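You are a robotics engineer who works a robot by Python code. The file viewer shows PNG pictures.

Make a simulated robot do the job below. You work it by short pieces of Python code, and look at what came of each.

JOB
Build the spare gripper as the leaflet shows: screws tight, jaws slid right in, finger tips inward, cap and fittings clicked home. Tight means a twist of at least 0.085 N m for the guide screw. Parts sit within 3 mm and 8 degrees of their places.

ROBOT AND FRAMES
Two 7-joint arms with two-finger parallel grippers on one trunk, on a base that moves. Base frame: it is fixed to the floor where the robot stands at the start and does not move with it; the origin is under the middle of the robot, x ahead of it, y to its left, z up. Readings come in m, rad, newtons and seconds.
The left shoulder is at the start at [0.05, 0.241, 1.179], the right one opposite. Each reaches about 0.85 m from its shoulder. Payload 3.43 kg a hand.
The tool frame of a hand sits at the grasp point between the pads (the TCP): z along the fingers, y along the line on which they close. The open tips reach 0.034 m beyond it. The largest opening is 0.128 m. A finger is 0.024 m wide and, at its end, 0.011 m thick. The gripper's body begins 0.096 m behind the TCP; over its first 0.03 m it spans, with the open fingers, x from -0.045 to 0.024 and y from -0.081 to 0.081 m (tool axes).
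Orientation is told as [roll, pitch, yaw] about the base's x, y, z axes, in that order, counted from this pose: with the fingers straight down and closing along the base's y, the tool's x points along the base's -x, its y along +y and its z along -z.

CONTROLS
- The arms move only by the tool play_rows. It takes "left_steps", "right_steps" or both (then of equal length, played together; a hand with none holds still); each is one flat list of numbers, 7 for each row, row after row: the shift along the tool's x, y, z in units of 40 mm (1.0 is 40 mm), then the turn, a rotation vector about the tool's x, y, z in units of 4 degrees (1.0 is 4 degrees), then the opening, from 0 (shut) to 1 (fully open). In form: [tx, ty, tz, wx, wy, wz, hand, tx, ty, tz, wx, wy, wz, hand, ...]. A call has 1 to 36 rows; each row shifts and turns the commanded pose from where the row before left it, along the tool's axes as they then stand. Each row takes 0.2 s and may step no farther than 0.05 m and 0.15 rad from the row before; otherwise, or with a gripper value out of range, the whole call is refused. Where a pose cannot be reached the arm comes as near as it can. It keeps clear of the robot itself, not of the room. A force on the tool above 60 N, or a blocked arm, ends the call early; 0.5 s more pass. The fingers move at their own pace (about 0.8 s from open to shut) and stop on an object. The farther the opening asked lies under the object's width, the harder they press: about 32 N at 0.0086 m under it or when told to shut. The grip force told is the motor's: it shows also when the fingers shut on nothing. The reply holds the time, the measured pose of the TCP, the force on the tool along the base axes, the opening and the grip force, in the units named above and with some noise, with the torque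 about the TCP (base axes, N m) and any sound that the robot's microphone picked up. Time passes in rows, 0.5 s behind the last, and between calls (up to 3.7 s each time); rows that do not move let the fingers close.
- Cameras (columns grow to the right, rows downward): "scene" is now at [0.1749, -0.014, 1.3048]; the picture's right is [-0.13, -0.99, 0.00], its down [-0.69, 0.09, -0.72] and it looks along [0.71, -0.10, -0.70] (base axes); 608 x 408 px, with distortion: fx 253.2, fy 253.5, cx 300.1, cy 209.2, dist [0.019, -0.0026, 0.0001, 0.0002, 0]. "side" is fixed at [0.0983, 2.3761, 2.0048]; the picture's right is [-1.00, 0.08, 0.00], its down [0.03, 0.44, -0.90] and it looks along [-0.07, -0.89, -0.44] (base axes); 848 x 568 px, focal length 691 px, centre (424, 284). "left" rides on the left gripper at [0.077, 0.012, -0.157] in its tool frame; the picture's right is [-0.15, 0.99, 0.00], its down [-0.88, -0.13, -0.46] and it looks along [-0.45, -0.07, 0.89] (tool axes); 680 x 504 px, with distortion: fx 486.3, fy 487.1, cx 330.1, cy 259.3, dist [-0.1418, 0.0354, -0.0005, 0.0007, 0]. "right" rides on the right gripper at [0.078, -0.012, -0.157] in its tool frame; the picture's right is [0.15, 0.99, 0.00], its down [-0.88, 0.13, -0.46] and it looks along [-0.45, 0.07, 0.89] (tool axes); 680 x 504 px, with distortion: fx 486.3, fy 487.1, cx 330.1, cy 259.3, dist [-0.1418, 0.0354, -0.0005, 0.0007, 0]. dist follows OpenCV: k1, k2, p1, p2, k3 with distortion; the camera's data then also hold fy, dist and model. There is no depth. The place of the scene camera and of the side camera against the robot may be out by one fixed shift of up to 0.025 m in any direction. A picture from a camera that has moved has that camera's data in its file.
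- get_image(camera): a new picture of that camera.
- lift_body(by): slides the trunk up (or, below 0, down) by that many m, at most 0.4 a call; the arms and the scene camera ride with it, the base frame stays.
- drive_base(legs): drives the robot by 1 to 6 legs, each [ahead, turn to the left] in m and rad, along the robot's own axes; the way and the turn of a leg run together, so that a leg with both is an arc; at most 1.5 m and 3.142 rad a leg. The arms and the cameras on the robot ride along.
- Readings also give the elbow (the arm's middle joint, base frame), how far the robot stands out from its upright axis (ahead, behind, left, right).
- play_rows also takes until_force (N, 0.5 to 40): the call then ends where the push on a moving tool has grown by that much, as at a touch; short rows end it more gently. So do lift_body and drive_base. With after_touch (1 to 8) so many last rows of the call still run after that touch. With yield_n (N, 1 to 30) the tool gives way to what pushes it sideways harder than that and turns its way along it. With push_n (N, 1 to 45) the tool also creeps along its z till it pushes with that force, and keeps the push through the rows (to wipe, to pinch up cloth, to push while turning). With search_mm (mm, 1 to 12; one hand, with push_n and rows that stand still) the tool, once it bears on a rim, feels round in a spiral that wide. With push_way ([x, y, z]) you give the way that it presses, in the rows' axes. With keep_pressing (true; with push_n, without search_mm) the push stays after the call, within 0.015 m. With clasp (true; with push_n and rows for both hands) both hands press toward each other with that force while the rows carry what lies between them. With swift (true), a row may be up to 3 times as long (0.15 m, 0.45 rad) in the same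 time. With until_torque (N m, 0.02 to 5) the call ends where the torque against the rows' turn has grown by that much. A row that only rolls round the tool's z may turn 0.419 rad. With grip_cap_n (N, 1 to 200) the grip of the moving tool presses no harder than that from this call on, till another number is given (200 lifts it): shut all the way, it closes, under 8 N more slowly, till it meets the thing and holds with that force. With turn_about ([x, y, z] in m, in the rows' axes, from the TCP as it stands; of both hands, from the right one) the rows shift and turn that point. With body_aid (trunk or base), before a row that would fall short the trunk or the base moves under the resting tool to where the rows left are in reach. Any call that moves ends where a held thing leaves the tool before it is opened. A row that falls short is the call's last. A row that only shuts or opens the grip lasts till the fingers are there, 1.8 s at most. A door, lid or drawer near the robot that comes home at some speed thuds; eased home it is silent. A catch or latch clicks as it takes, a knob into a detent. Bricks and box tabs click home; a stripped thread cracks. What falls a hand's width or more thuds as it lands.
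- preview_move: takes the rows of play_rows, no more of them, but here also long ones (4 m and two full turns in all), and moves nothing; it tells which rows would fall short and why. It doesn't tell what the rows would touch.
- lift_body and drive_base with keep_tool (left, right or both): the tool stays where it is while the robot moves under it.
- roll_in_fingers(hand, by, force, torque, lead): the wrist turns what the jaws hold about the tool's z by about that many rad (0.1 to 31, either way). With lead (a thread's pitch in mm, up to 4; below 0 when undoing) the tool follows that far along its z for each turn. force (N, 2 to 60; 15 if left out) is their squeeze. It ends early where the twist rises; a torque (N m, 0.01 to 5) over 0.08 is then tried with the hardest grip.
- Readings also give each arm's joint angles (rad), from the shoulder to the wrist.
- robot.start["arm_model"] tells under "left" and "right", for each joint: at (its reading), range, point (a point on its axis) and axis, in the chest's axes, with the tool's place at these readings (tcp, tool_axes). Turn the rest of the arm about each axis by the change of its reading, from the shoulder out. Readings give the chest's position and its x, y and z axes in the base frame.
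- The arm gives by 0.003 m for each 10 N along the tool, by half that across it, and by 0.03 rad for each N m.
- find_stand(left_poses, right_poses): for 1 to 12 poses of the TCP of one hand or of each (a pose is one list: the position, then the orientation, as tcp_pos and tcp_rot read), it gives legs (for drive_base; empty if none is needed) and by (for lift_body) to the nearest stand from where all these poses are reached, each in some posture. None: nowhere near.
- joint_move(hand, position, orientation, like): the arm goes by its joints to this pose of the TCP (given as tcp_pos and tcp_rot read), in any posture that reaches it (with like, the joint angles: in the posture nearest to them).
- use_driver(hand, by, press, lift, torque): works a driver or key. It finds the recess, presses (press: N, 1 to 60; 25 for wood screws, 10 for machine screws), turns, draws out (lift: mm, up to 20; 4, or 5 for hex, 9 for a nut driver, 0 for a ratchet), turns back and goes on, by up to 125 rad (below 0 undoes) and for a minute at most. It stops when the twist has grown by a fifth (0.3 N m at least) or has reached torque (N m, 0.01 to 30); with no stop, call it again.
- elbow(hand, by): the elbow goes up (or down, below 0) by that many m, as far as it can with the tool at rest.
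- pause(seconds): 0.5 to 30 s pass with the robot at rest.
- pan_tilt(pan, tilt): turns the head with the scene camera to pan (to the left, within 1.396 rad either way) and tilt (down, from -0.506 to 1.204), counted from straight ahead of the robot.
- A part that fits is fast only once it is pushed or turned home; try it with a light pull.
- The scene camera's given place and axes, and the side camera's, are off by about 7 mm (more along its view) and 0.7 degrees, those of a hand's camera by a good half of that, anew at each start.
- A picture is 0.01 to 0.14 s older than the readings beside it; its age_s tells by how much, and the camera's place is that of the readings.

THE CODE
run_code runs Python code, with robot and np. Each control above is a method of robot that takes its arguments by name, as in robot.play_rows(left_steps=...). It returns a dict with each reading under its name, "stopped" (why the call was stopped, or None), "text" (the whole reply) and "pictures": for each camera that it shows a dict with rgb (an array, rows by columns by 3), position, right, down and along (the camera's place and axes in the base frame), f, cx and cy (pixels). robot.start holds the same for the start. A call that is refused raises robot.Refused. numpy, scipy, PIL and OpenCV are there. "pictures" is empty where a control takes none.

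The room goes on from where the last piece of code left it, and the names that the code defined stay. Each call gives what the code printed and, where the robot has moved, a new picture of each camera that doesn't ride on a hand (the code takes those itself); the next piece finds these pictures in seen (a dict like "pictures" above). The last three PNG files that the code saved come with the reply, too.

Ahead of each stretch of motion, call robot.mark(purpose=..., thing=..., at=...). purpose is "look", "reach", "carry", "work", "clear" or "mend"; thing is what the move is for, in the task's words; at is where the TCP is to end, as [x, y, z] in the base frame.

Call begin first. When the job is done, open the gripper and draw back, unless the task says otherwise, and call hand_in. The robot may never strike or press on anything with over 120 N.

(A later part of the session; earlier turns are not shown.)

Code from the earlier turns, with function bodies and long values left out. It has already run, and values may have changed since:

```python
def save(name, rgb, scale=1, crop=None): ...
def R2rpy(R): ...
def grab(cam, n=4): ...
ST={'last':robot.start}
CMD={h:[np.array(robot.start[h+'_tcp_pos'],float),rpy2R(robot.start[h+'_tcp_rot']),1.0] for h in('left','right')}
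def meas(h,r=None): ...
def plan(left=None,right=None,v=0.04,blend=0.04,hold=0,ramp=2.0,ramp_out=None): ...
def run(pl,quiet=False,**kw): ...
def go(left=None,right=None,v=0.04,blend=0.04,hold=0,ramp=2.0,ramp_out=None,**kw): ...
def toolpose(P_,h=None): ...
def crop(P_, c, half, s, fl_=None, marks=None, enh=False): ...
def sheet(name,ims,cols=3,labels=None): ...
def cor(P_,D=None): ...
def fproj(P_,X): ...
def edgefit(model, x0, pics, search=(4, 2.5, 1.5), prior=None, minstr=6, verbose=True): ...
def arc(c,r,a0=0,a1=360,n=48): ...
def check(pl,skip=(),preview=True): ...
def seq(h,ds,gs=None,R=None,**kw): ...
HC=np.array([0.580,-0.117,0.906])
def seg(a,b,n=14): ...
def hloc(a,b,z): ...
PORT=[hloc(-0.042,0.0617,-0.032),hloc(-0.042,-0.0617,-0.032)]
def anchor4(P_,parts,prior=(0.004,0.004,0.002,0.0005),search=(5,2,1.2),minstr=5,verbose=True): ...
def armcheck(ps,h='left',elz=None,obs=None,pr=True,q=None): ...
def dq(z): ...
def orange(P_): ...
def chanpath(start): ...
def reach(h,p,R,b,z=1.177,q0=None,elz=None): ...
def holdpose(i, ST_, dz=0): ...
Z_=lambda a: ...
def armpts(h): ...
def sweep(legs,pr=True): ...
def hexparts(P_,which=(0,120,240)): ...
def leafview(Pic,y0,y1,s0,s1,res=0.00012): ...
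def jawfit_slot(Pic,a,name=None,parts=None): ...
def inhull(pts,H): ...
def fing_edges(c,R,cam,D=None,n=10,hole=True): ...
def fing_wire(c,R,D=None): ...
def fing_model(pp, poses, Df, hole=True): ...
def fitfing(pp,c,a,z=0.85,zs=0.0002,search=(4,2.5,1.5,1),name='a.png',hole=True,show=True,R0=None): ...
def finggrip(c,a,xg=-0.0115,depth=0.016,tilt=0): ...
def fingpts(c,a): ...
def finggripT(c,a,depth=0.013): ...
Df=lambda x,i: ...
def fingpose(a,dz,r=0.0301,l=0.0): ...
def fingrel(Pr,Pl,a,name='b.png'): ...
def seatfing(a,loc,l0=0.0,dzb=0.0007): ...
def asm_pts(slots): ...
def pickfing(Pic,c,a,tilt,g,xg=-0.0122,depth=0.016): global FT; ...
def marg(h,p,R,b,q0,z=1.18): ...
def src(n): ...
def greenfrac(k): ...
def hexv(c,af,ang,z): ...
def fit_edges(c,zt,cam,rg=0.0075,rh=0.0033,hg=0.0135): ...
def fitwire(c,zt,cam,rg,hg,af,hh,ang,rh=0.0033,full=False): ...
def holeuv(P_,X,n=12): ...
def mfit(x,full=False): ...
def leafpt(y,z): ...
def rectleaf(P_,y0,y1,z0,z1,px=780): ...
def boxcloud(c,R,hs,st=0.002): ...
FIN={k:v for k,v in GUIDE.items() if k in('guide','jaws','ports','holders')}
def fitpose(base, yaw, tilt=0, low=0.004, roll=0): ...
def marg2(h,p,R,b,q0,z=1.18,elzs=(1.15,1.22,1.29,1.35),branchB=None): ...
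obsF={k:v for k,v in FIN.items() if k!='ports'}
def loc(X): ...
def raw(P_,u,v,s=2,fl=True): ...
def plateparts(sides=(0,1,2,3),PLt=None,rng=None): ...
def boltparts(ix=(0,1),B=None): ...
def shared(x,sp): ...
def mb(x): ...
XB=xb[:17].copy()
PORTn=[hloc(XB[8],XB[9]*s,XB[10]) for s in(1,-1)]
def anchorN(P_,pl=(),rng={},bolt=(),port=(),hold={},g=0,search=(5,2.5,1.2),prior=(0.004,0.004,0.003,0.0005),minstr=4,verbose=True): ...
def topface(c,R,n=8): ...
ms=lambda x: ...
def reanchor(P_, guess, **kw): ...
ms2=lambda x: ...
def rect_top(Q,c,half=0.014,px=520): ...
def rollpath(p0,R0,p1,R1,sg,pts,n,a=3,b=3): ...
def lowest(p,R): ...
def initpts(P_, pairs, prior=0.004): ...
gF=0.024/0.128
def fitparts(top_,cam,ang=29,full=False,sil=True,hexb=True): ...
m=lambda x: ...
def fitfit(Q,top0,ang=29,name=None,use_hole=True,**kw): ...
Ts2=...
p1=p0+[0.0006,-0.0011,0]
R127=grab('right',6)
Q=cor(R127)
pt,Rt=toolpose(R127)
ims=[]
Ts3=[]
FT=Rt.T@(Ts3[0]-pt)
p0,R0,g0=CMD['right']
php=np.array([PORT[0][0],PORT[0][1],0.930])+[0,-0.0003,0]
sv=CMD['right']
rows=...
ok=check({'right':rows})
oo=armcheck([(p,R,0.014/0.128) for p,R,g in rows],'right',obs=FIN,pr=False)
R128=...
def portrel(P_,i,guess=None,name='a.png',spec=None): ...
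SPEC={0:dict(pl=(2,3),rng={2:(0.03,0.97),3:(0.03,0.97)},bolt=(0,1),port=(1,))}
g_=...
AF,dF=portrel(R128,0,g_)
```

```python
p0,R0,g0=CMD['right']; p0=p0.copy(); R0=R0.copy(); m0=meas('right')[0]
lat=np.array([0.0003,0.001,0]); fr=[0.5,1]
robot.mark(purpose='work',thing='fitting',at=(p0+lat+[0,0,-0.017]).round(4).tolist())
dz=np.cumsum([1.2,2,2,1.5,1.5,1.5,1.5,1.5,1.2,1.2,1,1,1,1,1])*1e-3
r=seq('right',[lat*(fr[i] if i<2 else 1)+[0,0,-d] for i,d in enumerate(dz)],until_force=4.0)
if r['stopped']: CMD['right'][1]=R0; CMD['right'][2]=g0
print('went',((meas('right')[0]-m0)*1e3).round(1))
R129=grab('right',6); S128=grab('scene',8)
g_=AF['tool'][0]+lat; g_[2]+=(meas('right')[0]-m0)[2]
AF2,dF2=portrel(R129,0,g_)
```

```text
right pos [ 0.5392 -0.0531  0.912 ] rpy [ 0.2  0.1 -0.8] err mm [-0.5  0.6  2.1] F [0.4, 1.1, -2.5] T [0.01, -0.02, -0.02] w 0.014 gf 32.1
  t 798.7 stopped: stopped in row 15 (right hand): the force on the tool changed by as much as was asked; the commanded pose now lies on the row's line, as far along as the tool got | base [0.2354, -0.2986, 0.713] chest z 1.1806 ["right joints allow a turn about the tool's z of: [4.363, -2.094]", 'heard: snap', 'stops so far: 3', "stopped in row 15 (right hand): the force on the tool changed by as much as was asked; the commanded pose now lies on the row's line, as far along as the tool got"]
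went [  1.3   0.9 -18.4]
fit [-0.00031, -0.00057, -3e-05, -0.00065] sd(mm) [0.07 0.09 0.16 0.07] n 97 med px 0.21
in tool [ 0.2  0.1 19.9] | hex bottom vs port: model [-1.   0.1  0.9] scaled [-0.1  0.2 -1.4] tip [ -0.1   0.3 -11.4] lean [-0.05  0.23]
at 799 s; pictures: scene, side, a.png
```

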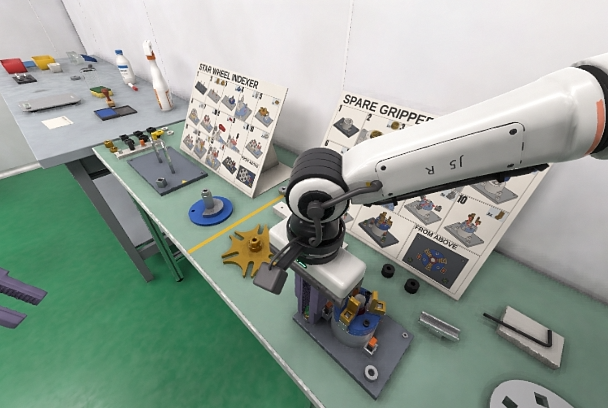

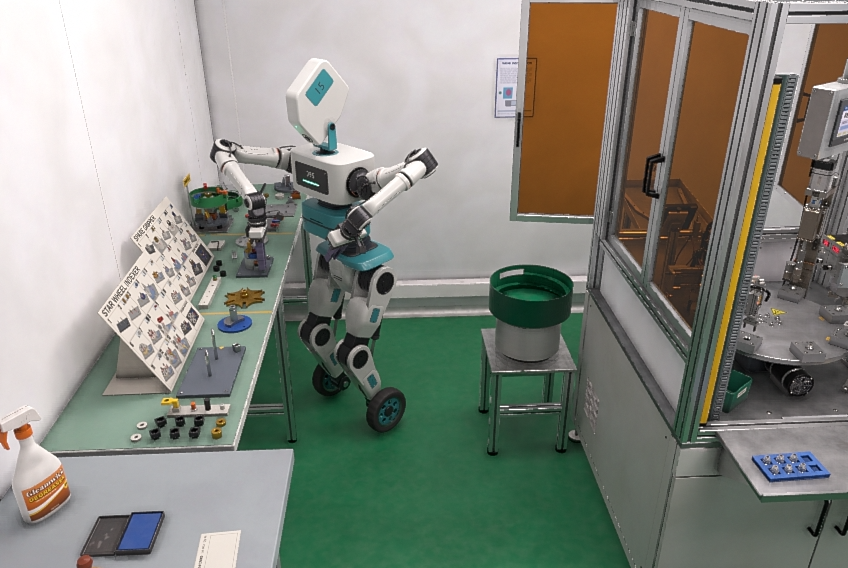

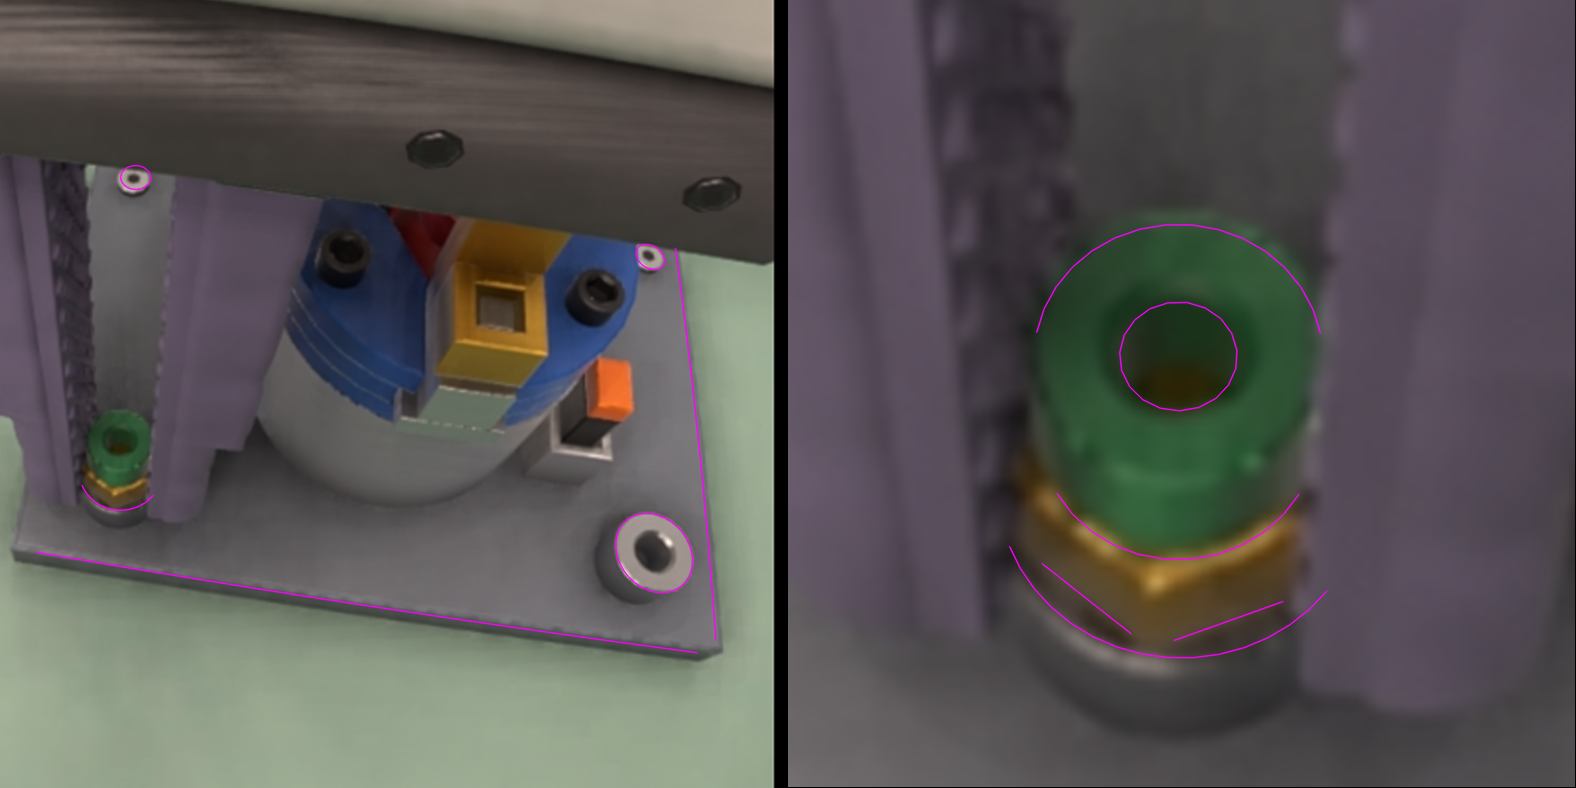

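```python
p0=CMD['right'][0].copy(); m0=meas('right')[0]
robot.mark(purpose='work',thing='fitting',at=(p0+[0,0,0.0012]).round(4).tolist())
r=seq('right',[(0,0,0.0012)]*4)
print('went',((meas('right')[0]-m0)*1e3).round(1))
R130=grab('right',6); AF3,dF3=portrel(R130,0,AF2['tool'][0])
```

```text
right pos [ 0.5392 -0.0531  0.912 ] rpy [ 0.3  0.1 -0.8] err mm [ 0.   0.  -1.2] F [0.4, 4.0, -6.0] T [0.06, -0.06, -0.05] w 0.014 gf 32.2
  t 799.6 stopped: None | base [0.2354, -0.2986, 0.713] chest z 1.1815 ["right joints allow a turn about the tool's z of: [4.363, -2.094]", 'stops so far: 3']
went [0. 0. 0.]
fit [6e-05, -0.00076, -0.00103, -0.00035] sd(mm) [0.1  0.15 0.26 0.1 ] n 103 med px 0.39
in tool [ 0.   0.2 19.9] | hex bottom vs port: model [-1.1  0.9  1.9] scaled [-0.2  1.  -0.4] tip [ -0.3   1.1 -10.4] lean [-0.01  0.29]
at 800 s; pictures: scene, side, a.png
```

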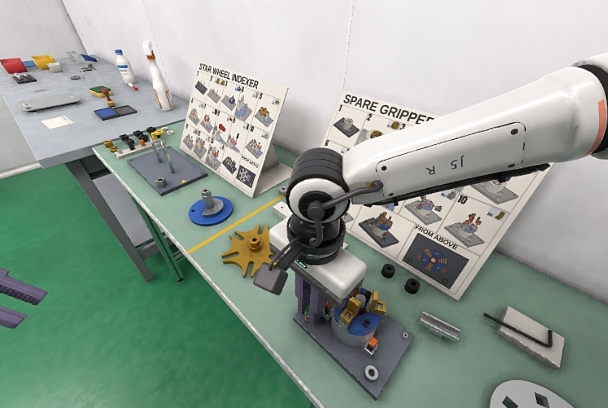

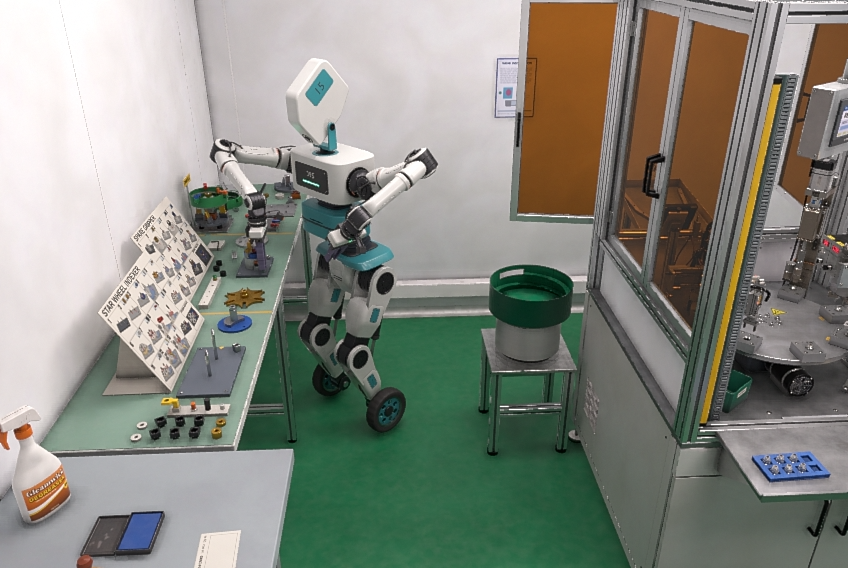

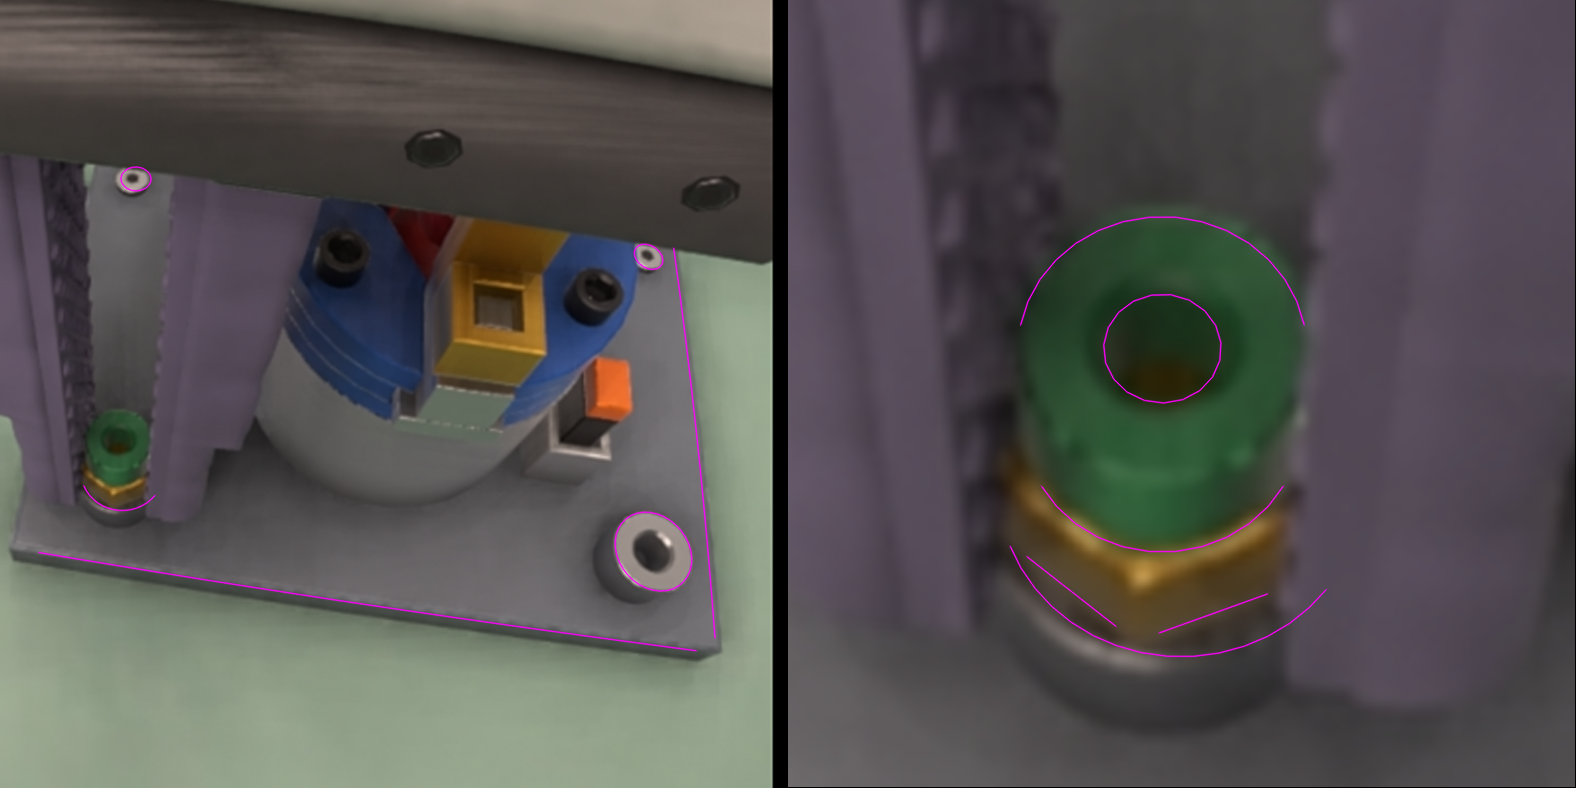

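```python
Rc=robot.get_image(camera='right'); print(Rc['text'][:900])
print(CMD['right'][0], ST['last']['time_s'])
p0,R0,_=CMD['right']; pn=p0+[0,0.0005,-0.0018]; gO=0.020/0.128
rows=[(pn,R0,0),(pn,R0,gO),(pn,R0,gO)]+[(pn+[0,0,d],R0,gO) for d in(0.004,0.013)]
pf=np.array([0.7082,0.0167,0.928])
sv=CMD['right']; CMD['right']=list(rows[-1])
rows+=plan(right=[(pn+[0,0,0.036],R0,gO),(np.array([0.56,-0.02,0.95]),R0,gO),(pf+[-0.01,-0.002,0.02],R0,gF),(pf,R0,gF)],v=0.035,blend=0.022,hold=1,ramp=1.5,ramp_out=2.5)['right']; CMD['right']=sv
ok=check({'right':rows}); oo=armcheck(rows,'right',obs=obsF,pr=False); print([o[3][0] for o in oo]); print(np.round([p-pn for p,R,g in rows[4:9]],4))
```

```text
taken
[ 0.5392 -0.0531  0.9132] 799.6
right 15 rows; min clearance [(13.5, 'housing', 8, 1), (13.5, 'housing', 8, 2), (15.4, 'housing', 7, 3)]
every row is in reach
[('tip-/holders', 7.4), ('tip-/holders', 6.6), ('tip-/holders', 6.6), ('tip-/holders', 6.8), ('tip-/sens', 10.0), ('tip-/sens', 10.4), ('tip-/sens', 20.0), ('fin-/brass', 33.0), ('fin-/brass', 39.6), ('fin-/brass', 54.4), ('fin-/brass', 76.7), ('tip-/leaflet', 81.8), ('tip-/leaflet', 66.0), ('tip-/leaflet', 60.7), ('tip-/leaflet', 60.7)]
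[[0.     0.     0.013 ]
 [0.     0.     0.0236]
 [0.0104 0.0163 0.0373]
 [0.0331 0.0352 0.0384]
 [0.0636 0.0434 0.038 ]]
at 800 s; pictures: scene, side
```

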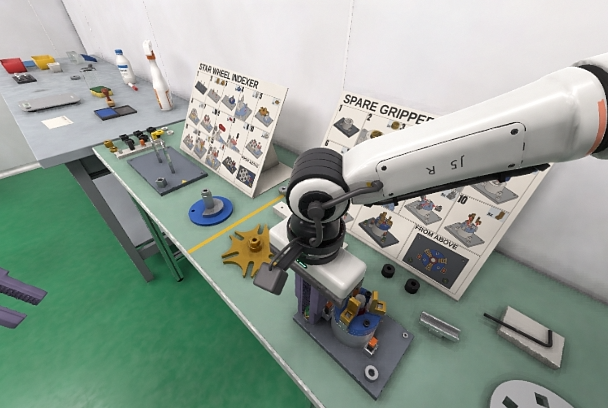

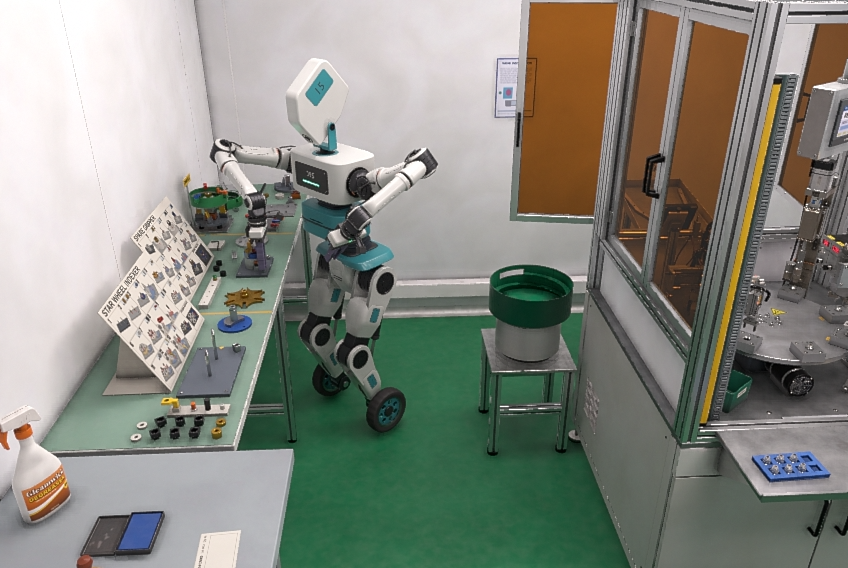

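```python
robot.mark(purpose='clear',thing='fitting',at=rows[4][0].round(4).tolist()) if False else None
robot.mark(purpose='clear',thing='fitting',at=rows[2][0].round(4).tolist())
r=run({'right':rows[:3]})
robot.mark(purpose='reach',thing='fitting',at=pf.tolist())
r=run({'right':rows[3:]})
R131=grab('right',6); S129=grab('scene',8)
Q=cor(R131); pt,Rt=toolpose(R131)
T,im=fitfit(Q,np.array([pt[0],pt[1],pt[2]-0.0411])); print('rel',((T-pt)*1e3).round(1),pt)
sheet('a.png',[im,crop(S129,fproj(cor(S129),HC+[-0.015,0.01,-0.01])[0],60,6.5,enh=True)[0]],2); save('b.png',R131['rgb'][::-1,::-1],2)
```

```text
right pos [ 0.5391 -0.0531  0.912 ] rpy [ 0.2  0.1 -0.8] err mm [-0.1 -0.5  0.6] F [0.2, -0.7, -0.2] T [0.03, 0.02, 0.01] w 0.0198 gf 0.0
  t 800.7 stopped: None | base [0.2354, -0.2986, 0.713] chest z 1.1809 ["right joints allow a turn about the tool's z of: [4.363, -2.094]", 'stops so far: 3']
right pos [0.708  0.017  0.9276] rpy [ 0.2  0.1 -0.8] err mm [-0.2  0.3 -0.4] F [-1.7, 0.4, -0.9] T [0.0, -0.02, 0.01] w 0.0237 gf 0.0
  t 803.4 stopped: None | base [0.2354, -0.2986, 0.713] chest z 1.1781 ["right joints allow a turn about the tool's z of: [4.712, -1.396]", 'stops so far: 3']
rel [  0.2   0.2 -41.1] [0.7077 0.0155 0.9277]
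at 803 s; pictures: scene, side, a.png, b.png
```

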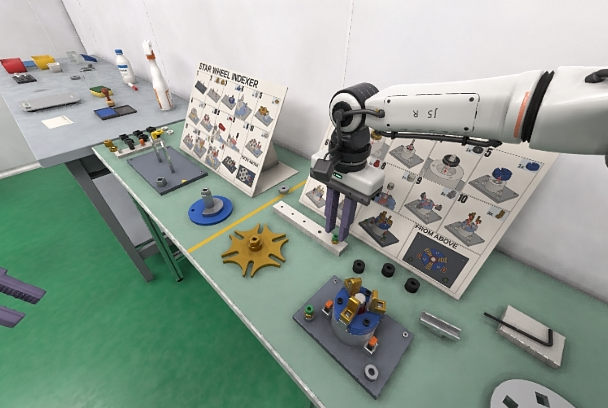

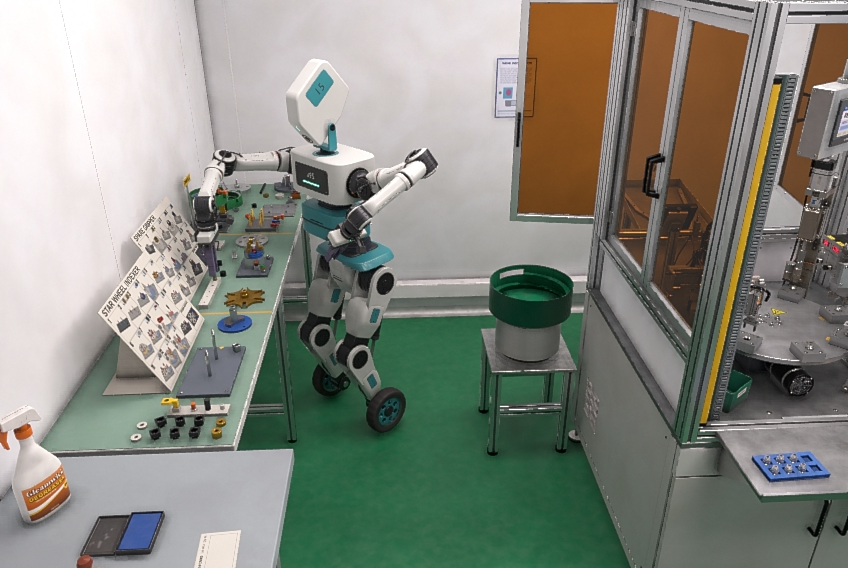

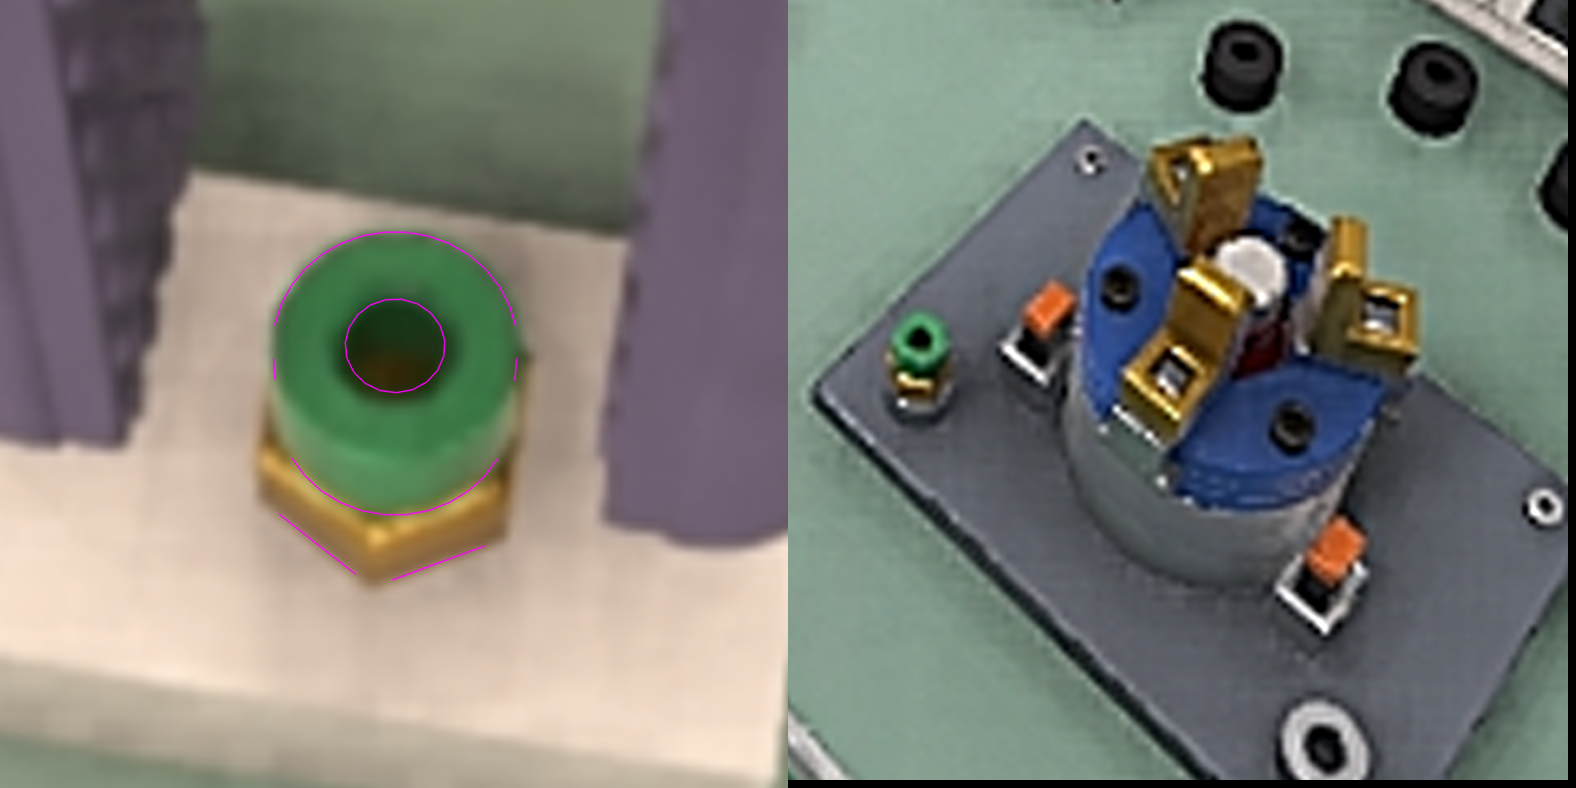

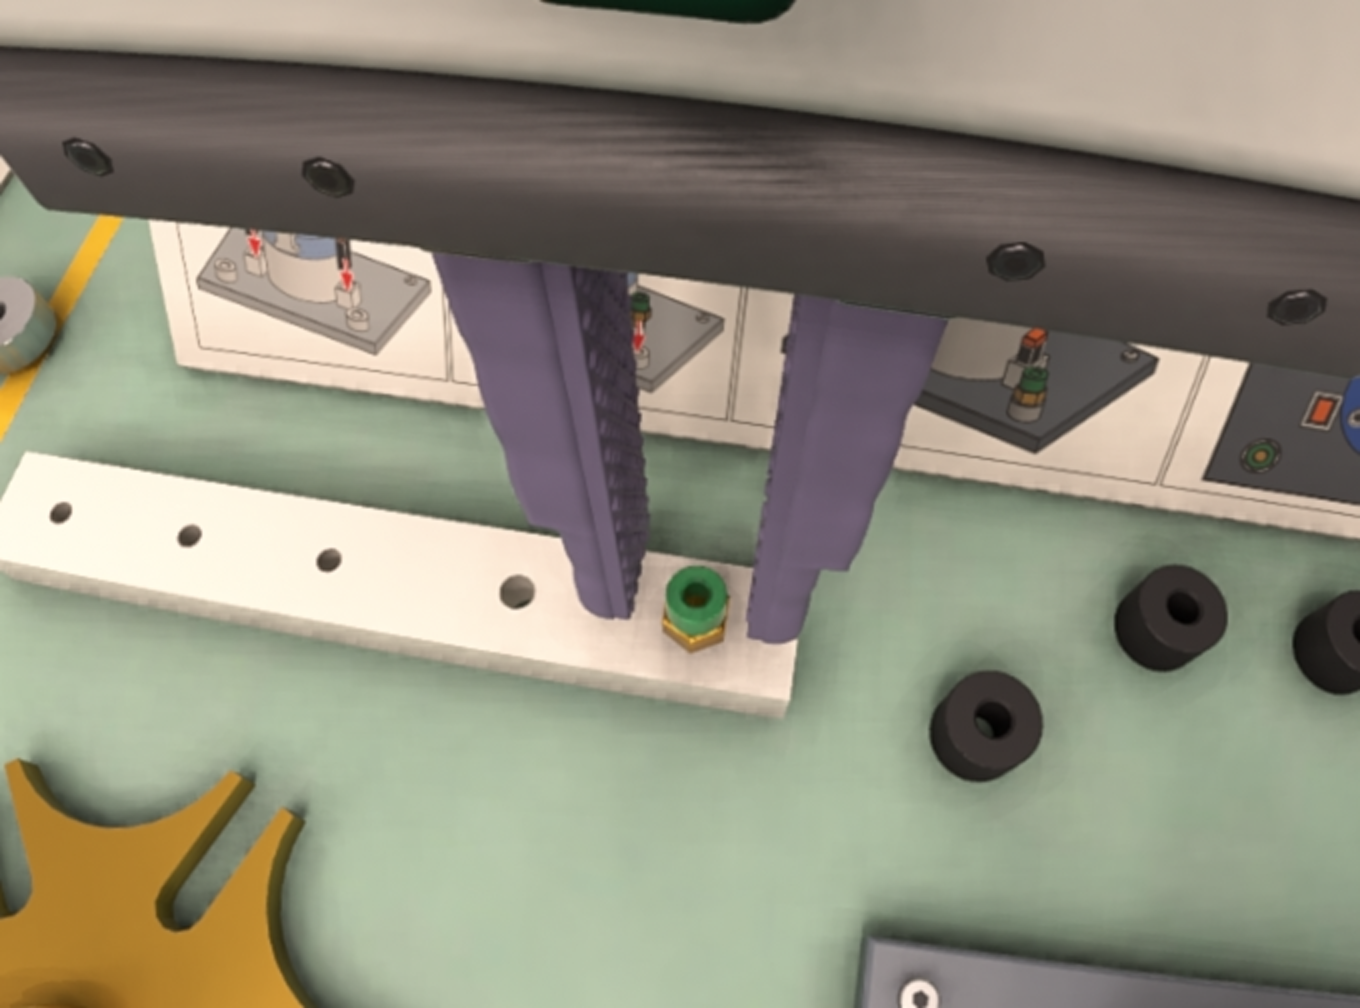

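```python
pg=CMD['right'][0]+[0.0003,0.0001,-0.021]
robot.mark(purpose='reach',thing='fitting',at=pg.round(4).tolist())
r=go(right=[(pg,None,None)],v=0.009,hold=1)
R132=grab('right',6); Q=cor(R132); pt,Rt=toolpose(R132)
T,im=fitfit(Q,np.array([pt[0],pt[1],pt[2]-0.0199])); d=T-(pt+Rt@np.array([0,0.0002,0.0199])); d[2]=0; print('off',(d*1e3).round(1))
if np.linalg.norm(d)<0.0025:
    p0,R0,g0=CMD['right']; p1=p0+d
    r=run({'right':[(p1,R0,0.019/0.128),(p1,R0,0),(p1,R0,0),(p1,R0,0)]})
    R133=grab('right',6); Q=cor(R133); pt,Rt=toolpose(R133)
    T,im2=fitfit(Q,np.array([pt[0],pt[1],pt[2]-0.0199]),sil=False,use_hole=False); FT=Rt.T@(T-pt); print('in tool',(FT*1e3).round(1))
    # height from the 45 mm pitch to the empty hole
    uvh=fproj(Q,T+[0.001,0.045,-0.0182])[0]; m=lambda x:[(arc(T+[0.001+x[0],0.045+x[1],-0.0182],x[2],n=24),)]
    x=edgefit(m,[0,0,0.004],[Q],search=(4,2,1)); 
    sheet('a.png',[im,im2],2)
else: sheet('a.png',[im],1)
```

```text
right pos [0.7086 0.0146 0.9068] rpy [ 0.2  0.1 -0.9] err mm [ 0.1 -2.2 -0.2] F [-1.3, 0.3, 0.5] T [-0.03, -0.03, -0.03] w 0.0237 gf 0.0
  t 804.6 stopped: None | base [0.2354, -0.2986, 0.713] chest z 1.1781 ["right joints allow a turn about the tool's z of: [4.712, -1.396]", 'stops so far: 3']
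off [-1.1  0.7  0. ]
right pos [0.7082 0.0171 0.9065] rpy [ 0.2  0.1 -0.9] err mm [ 0.8 -0.4 -0.5] F [-0.5, -0.6, -0.6] T [-0.02, 0.0, -0.01] w 0.0137 gf 32.3
  t 805.9 stopped: None | base [0.2354, -0.2986, 0.713] chest z 1.1781 ["right joints allow a turn about the tool's z of: [4.712, -1.396]", 'stops so far: 3']
in tool [-0.5  0.3 19.9]
fit [-0.00018, -0.00127, 0.00442] sd(mm) [0.06 0.06 0.04] n 24 med px 0.03
at 806 s; pictures: scene, side, a.png
```

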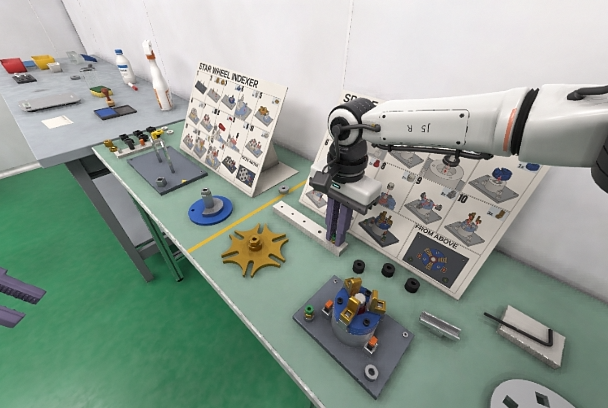

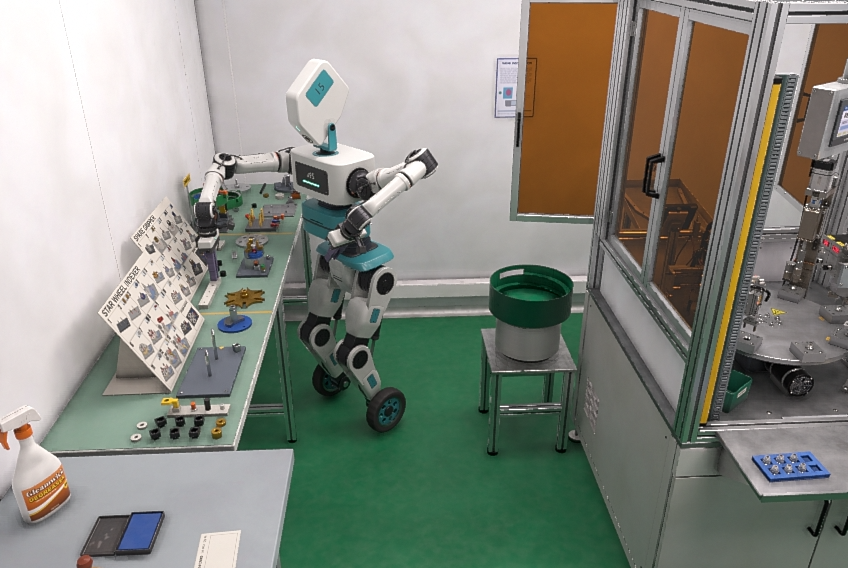

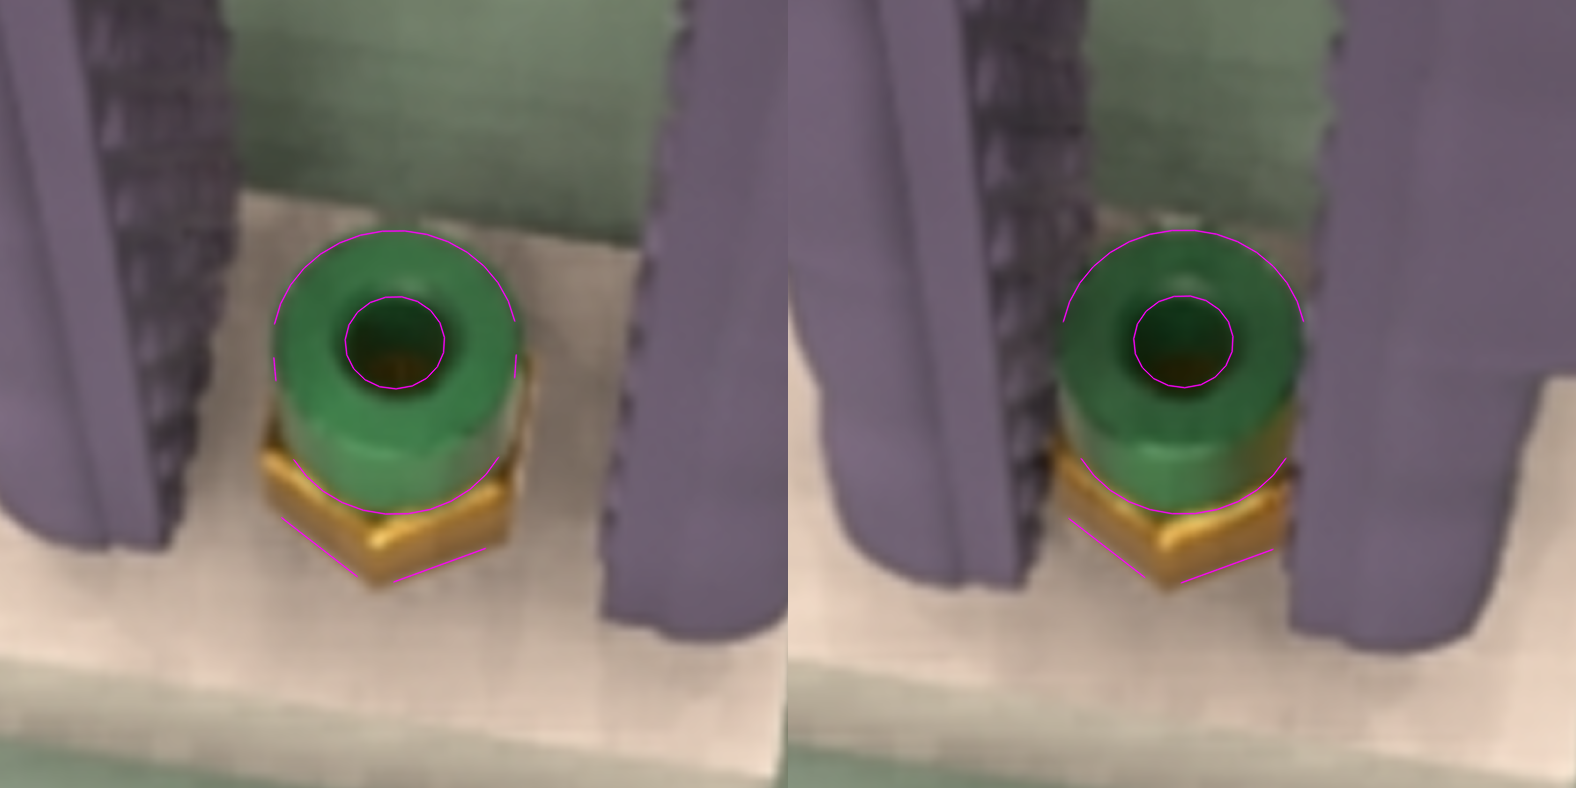

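```python
p0,R0,g0=CMD['right']; php=np.array([PORT[1][0]-0.0003,PORT[1][1],0.930])
rows=[(p0+[0,0,d],R0,0) for d in(0.002,0.006,0.013)]
sv=CMD['right']; CMD['right']=list(rows[-1])
rows+=plan(right=[(p0+[0,0,0.045],R0,0),(np.array([0.635,-0.065,1.037]),R0,0),(np.array([0.545,-0.17,1.04]),R0,0),(php+[-0.002,-0.003,0.05],R0,0),(php,R0,0)],v=0.038,blend=0.03,hold=1,ramp=1.5,ramp_out=3)['right']; CMD['right']=sv
ok=check({'right':rows}); oo=armcheck([(p,R,0.014/0.128) for p,R,g in rows],'right',obs=FIN,pr=False); cl=[o[3][0][1] for o in oo]; print(cl,oo[-1])
ALL=np.vstack([FIN[k] for k in('guide','jaws','brass','sens','holders')]); fine=np.vstack([seg(a[0],b_[0],6) for a,b_ in zip(rows[:-1],rows[1:])])
ds=[np.linalg.norm(ALL-(p+[0,0,-0.048]),axis=1).min()-0.004 for p in fine]; print('stem clearance',round(min(ds)*1e3,1)); print(np.round([p-p0 for p,R,g in rows[:6]],4))
if ok and min(cl)>6 and min(ds)>0.012:
    robot.mark(purpose='carry',thing='fitting',at=php.round(4).tolist())
    r=run({'right':rows}); print(r['right_joint angles'],r['right_elbow'])
    R134=grab('right',6); S130=grab('scene',8)
    save('b.png',R134['rgb'][::-1,::-1],2)
```

```text
right 18 rows; min clearance [(22.2, 'housing', 4, 16), (22.2, 'housing', 4, 17), (22.6, 'housing', 4, 15)]
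every row is in reach
[52.1, 54.0, 57.5, 63.4, 85.0, 77.7, 53.2, 34.9, 34.8, 36.2, 37.0, 37.8, 33.3, 29.0, 18.1, 11.1, 10.3, 10.3] (17, 0.0, [0.734, -0.398, 1.218], [('tip+/sens', 10.3), ('fin+/guide', 11.7), ('tip+/guide', 16.4)], [1.74, 0.61, -1.78, 2.28, -1.54, 1.4, -0.75])
stem clearance 18.1
[[ 0.      0.      0.002 ]
 [ 0.      0.      0.006 ]
 [ 0.      0.      0.013 ]
 [ 0.      0.      0.0249]
 [-0.0081 -0.0092  0.0545]
 [-0.0266 -0.0303  0.0763]]
right pos [ 0.5375 -0.1778  0.9296] rpy [ 0.1  0.  -1. ] err mm [ 1.2 -0.1 -0.4] F [-0.3, 0.5, 0.2] T [-0.02, 0.01, -0.01] w 0.0137 gf 31.9
  t 809.7 stopped: None | base [0.2354, -0.2986, 0.713] chest z 1.1828 ["right joints allow a turn about the tool's z of: [4.014, -2.094]", 'stops so far: 3']
[2.005, 0.524, -2.063, 2.283, -1.442, 1.134, -0.771] [0.7154, -0.3861, 1.2908]
at 810 s; pictures: scene, side, b.png
```

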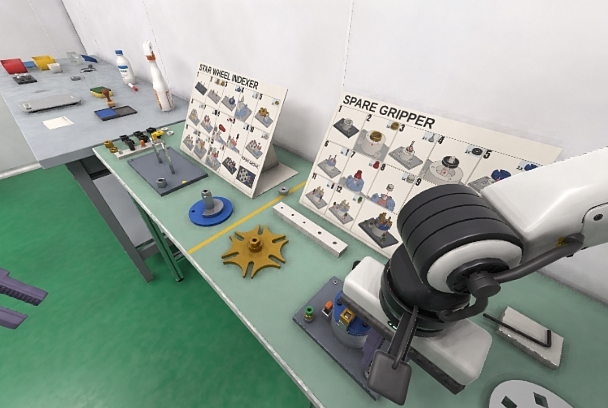

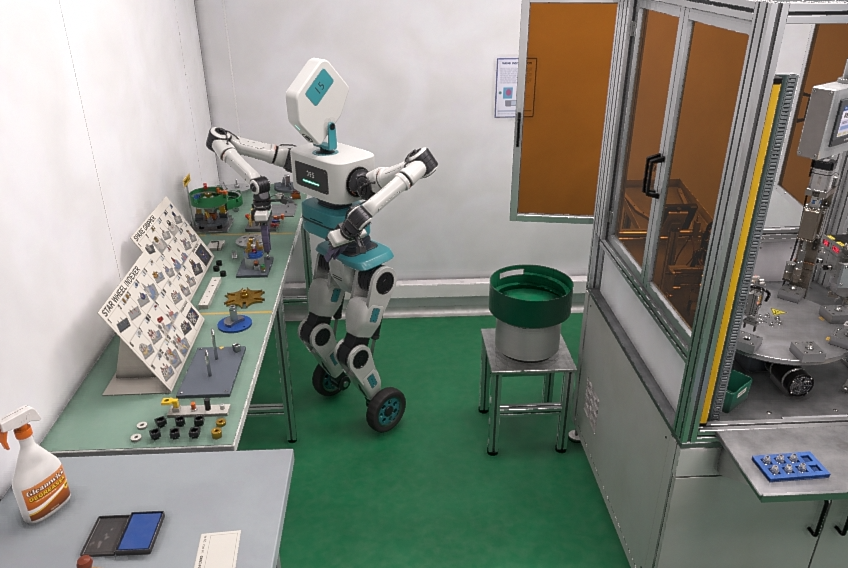

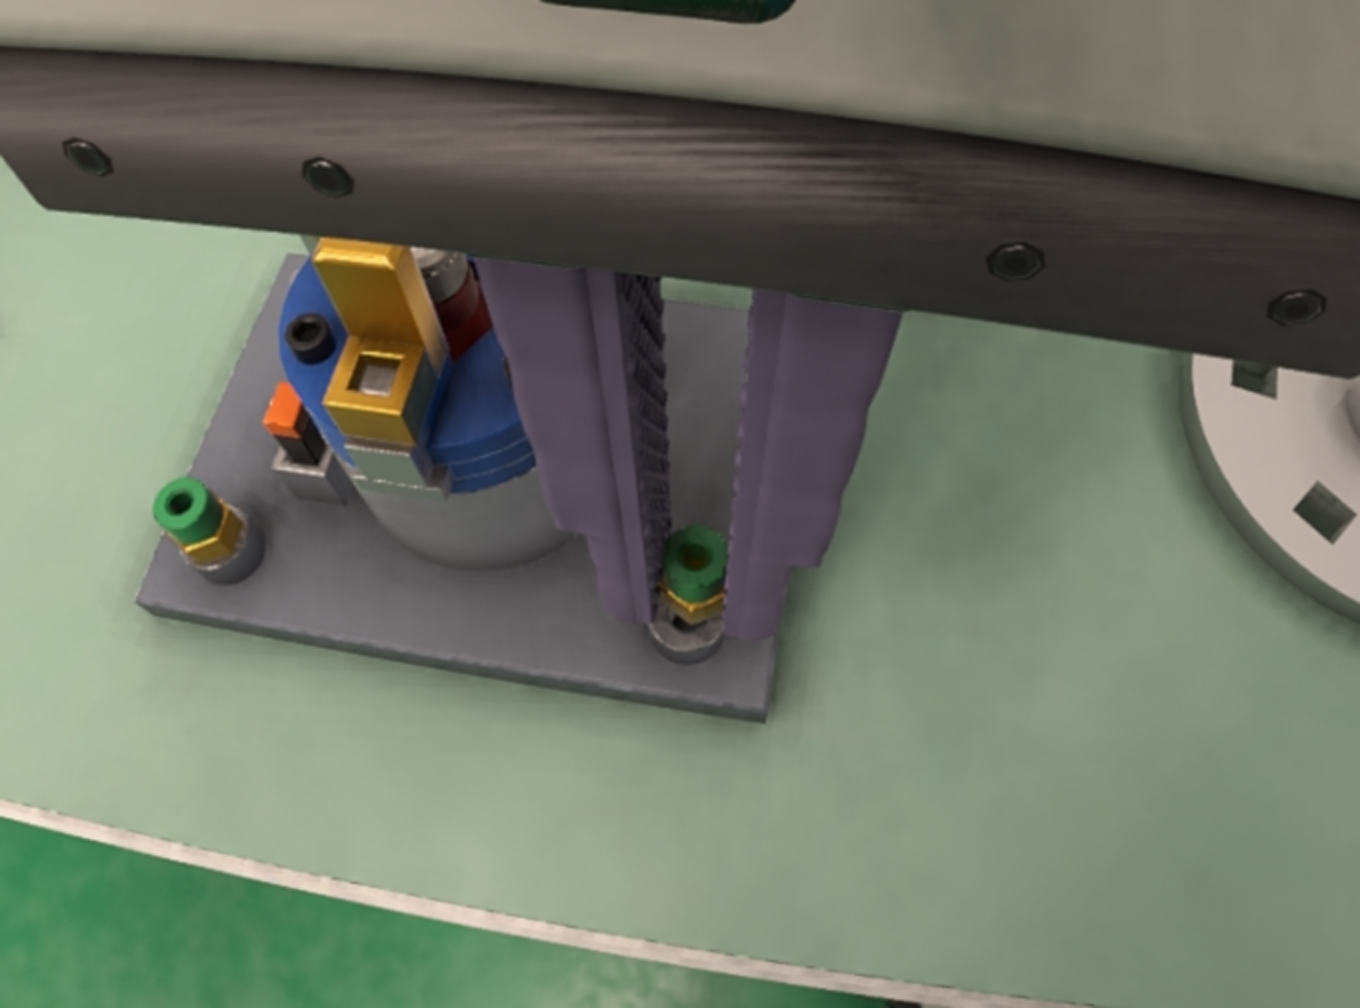

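```python
SPEC[1]=dict(pl=(1,2,3),rng={1:(0.05,0.6),2:(0.03,0.97),3:(0.01,0.1)},bolt=(),port=(),hold={0:(2,)})
g_=initpts(R134,[(hloc(XB[0],XB[2],XB[3]),raw(R134,137,599)),(hloc(XB[0],-XB[2],XB[3]),raw(R134,769,708)),(hloc(XB[1],XB[2],XB[3]),raw(R134,289,255))]); print(g_-toolpose(R134)[0])
AG,dG=portrel(R134,1,g_)
# the port's near rim alone, against the same in the first insertion
for nm,A_,i in(('first',AF,0),('now',AG,1)):
    m=lambda x:[(arc(PORTn[i]+[x[0],x[1],0],0.0094,115,245,24),)]
    x=edgefit(m,[0,0],[A_],search=(2.5,1.5,1),verbose=False,minstr=4); pt,Rt=A_['tool']; print(nm,'rim shift',(x*1e3).round(2),'port in tool',(Rt.T@(PORTn[i]+[x[0],x[1],0]-pt)*1e3).round(1))
sheet('b.png',[crop(P_,(335,200),40,9.9,enh=True)[0] for P_ in(R128,R134)],2)
```

```text
[-0.0011 -0.0008 -0.0024]
fit [-0.00054, 0.00073, 0.00055, 9e-05] sd(mm) [0.07 0.08 0.18 0.11] n 81 med px 0.17
in tool [-0.4  0.4 19.9] | hex bottom vs port: model [-0.7 -2.  17. ] scaled [ 0.1 -1.9 14.6] tip [ 0.1 -1.8  4.6] lean [-0.04  0.23]
first rim shift [0.05 0.33] port in tool [-1.2  1.7 57.3]
now rim shift [-0.98  0.13] port in tool [-0.1  2.5 55.1]
at 810 s; pictures: a.png, b.png
```

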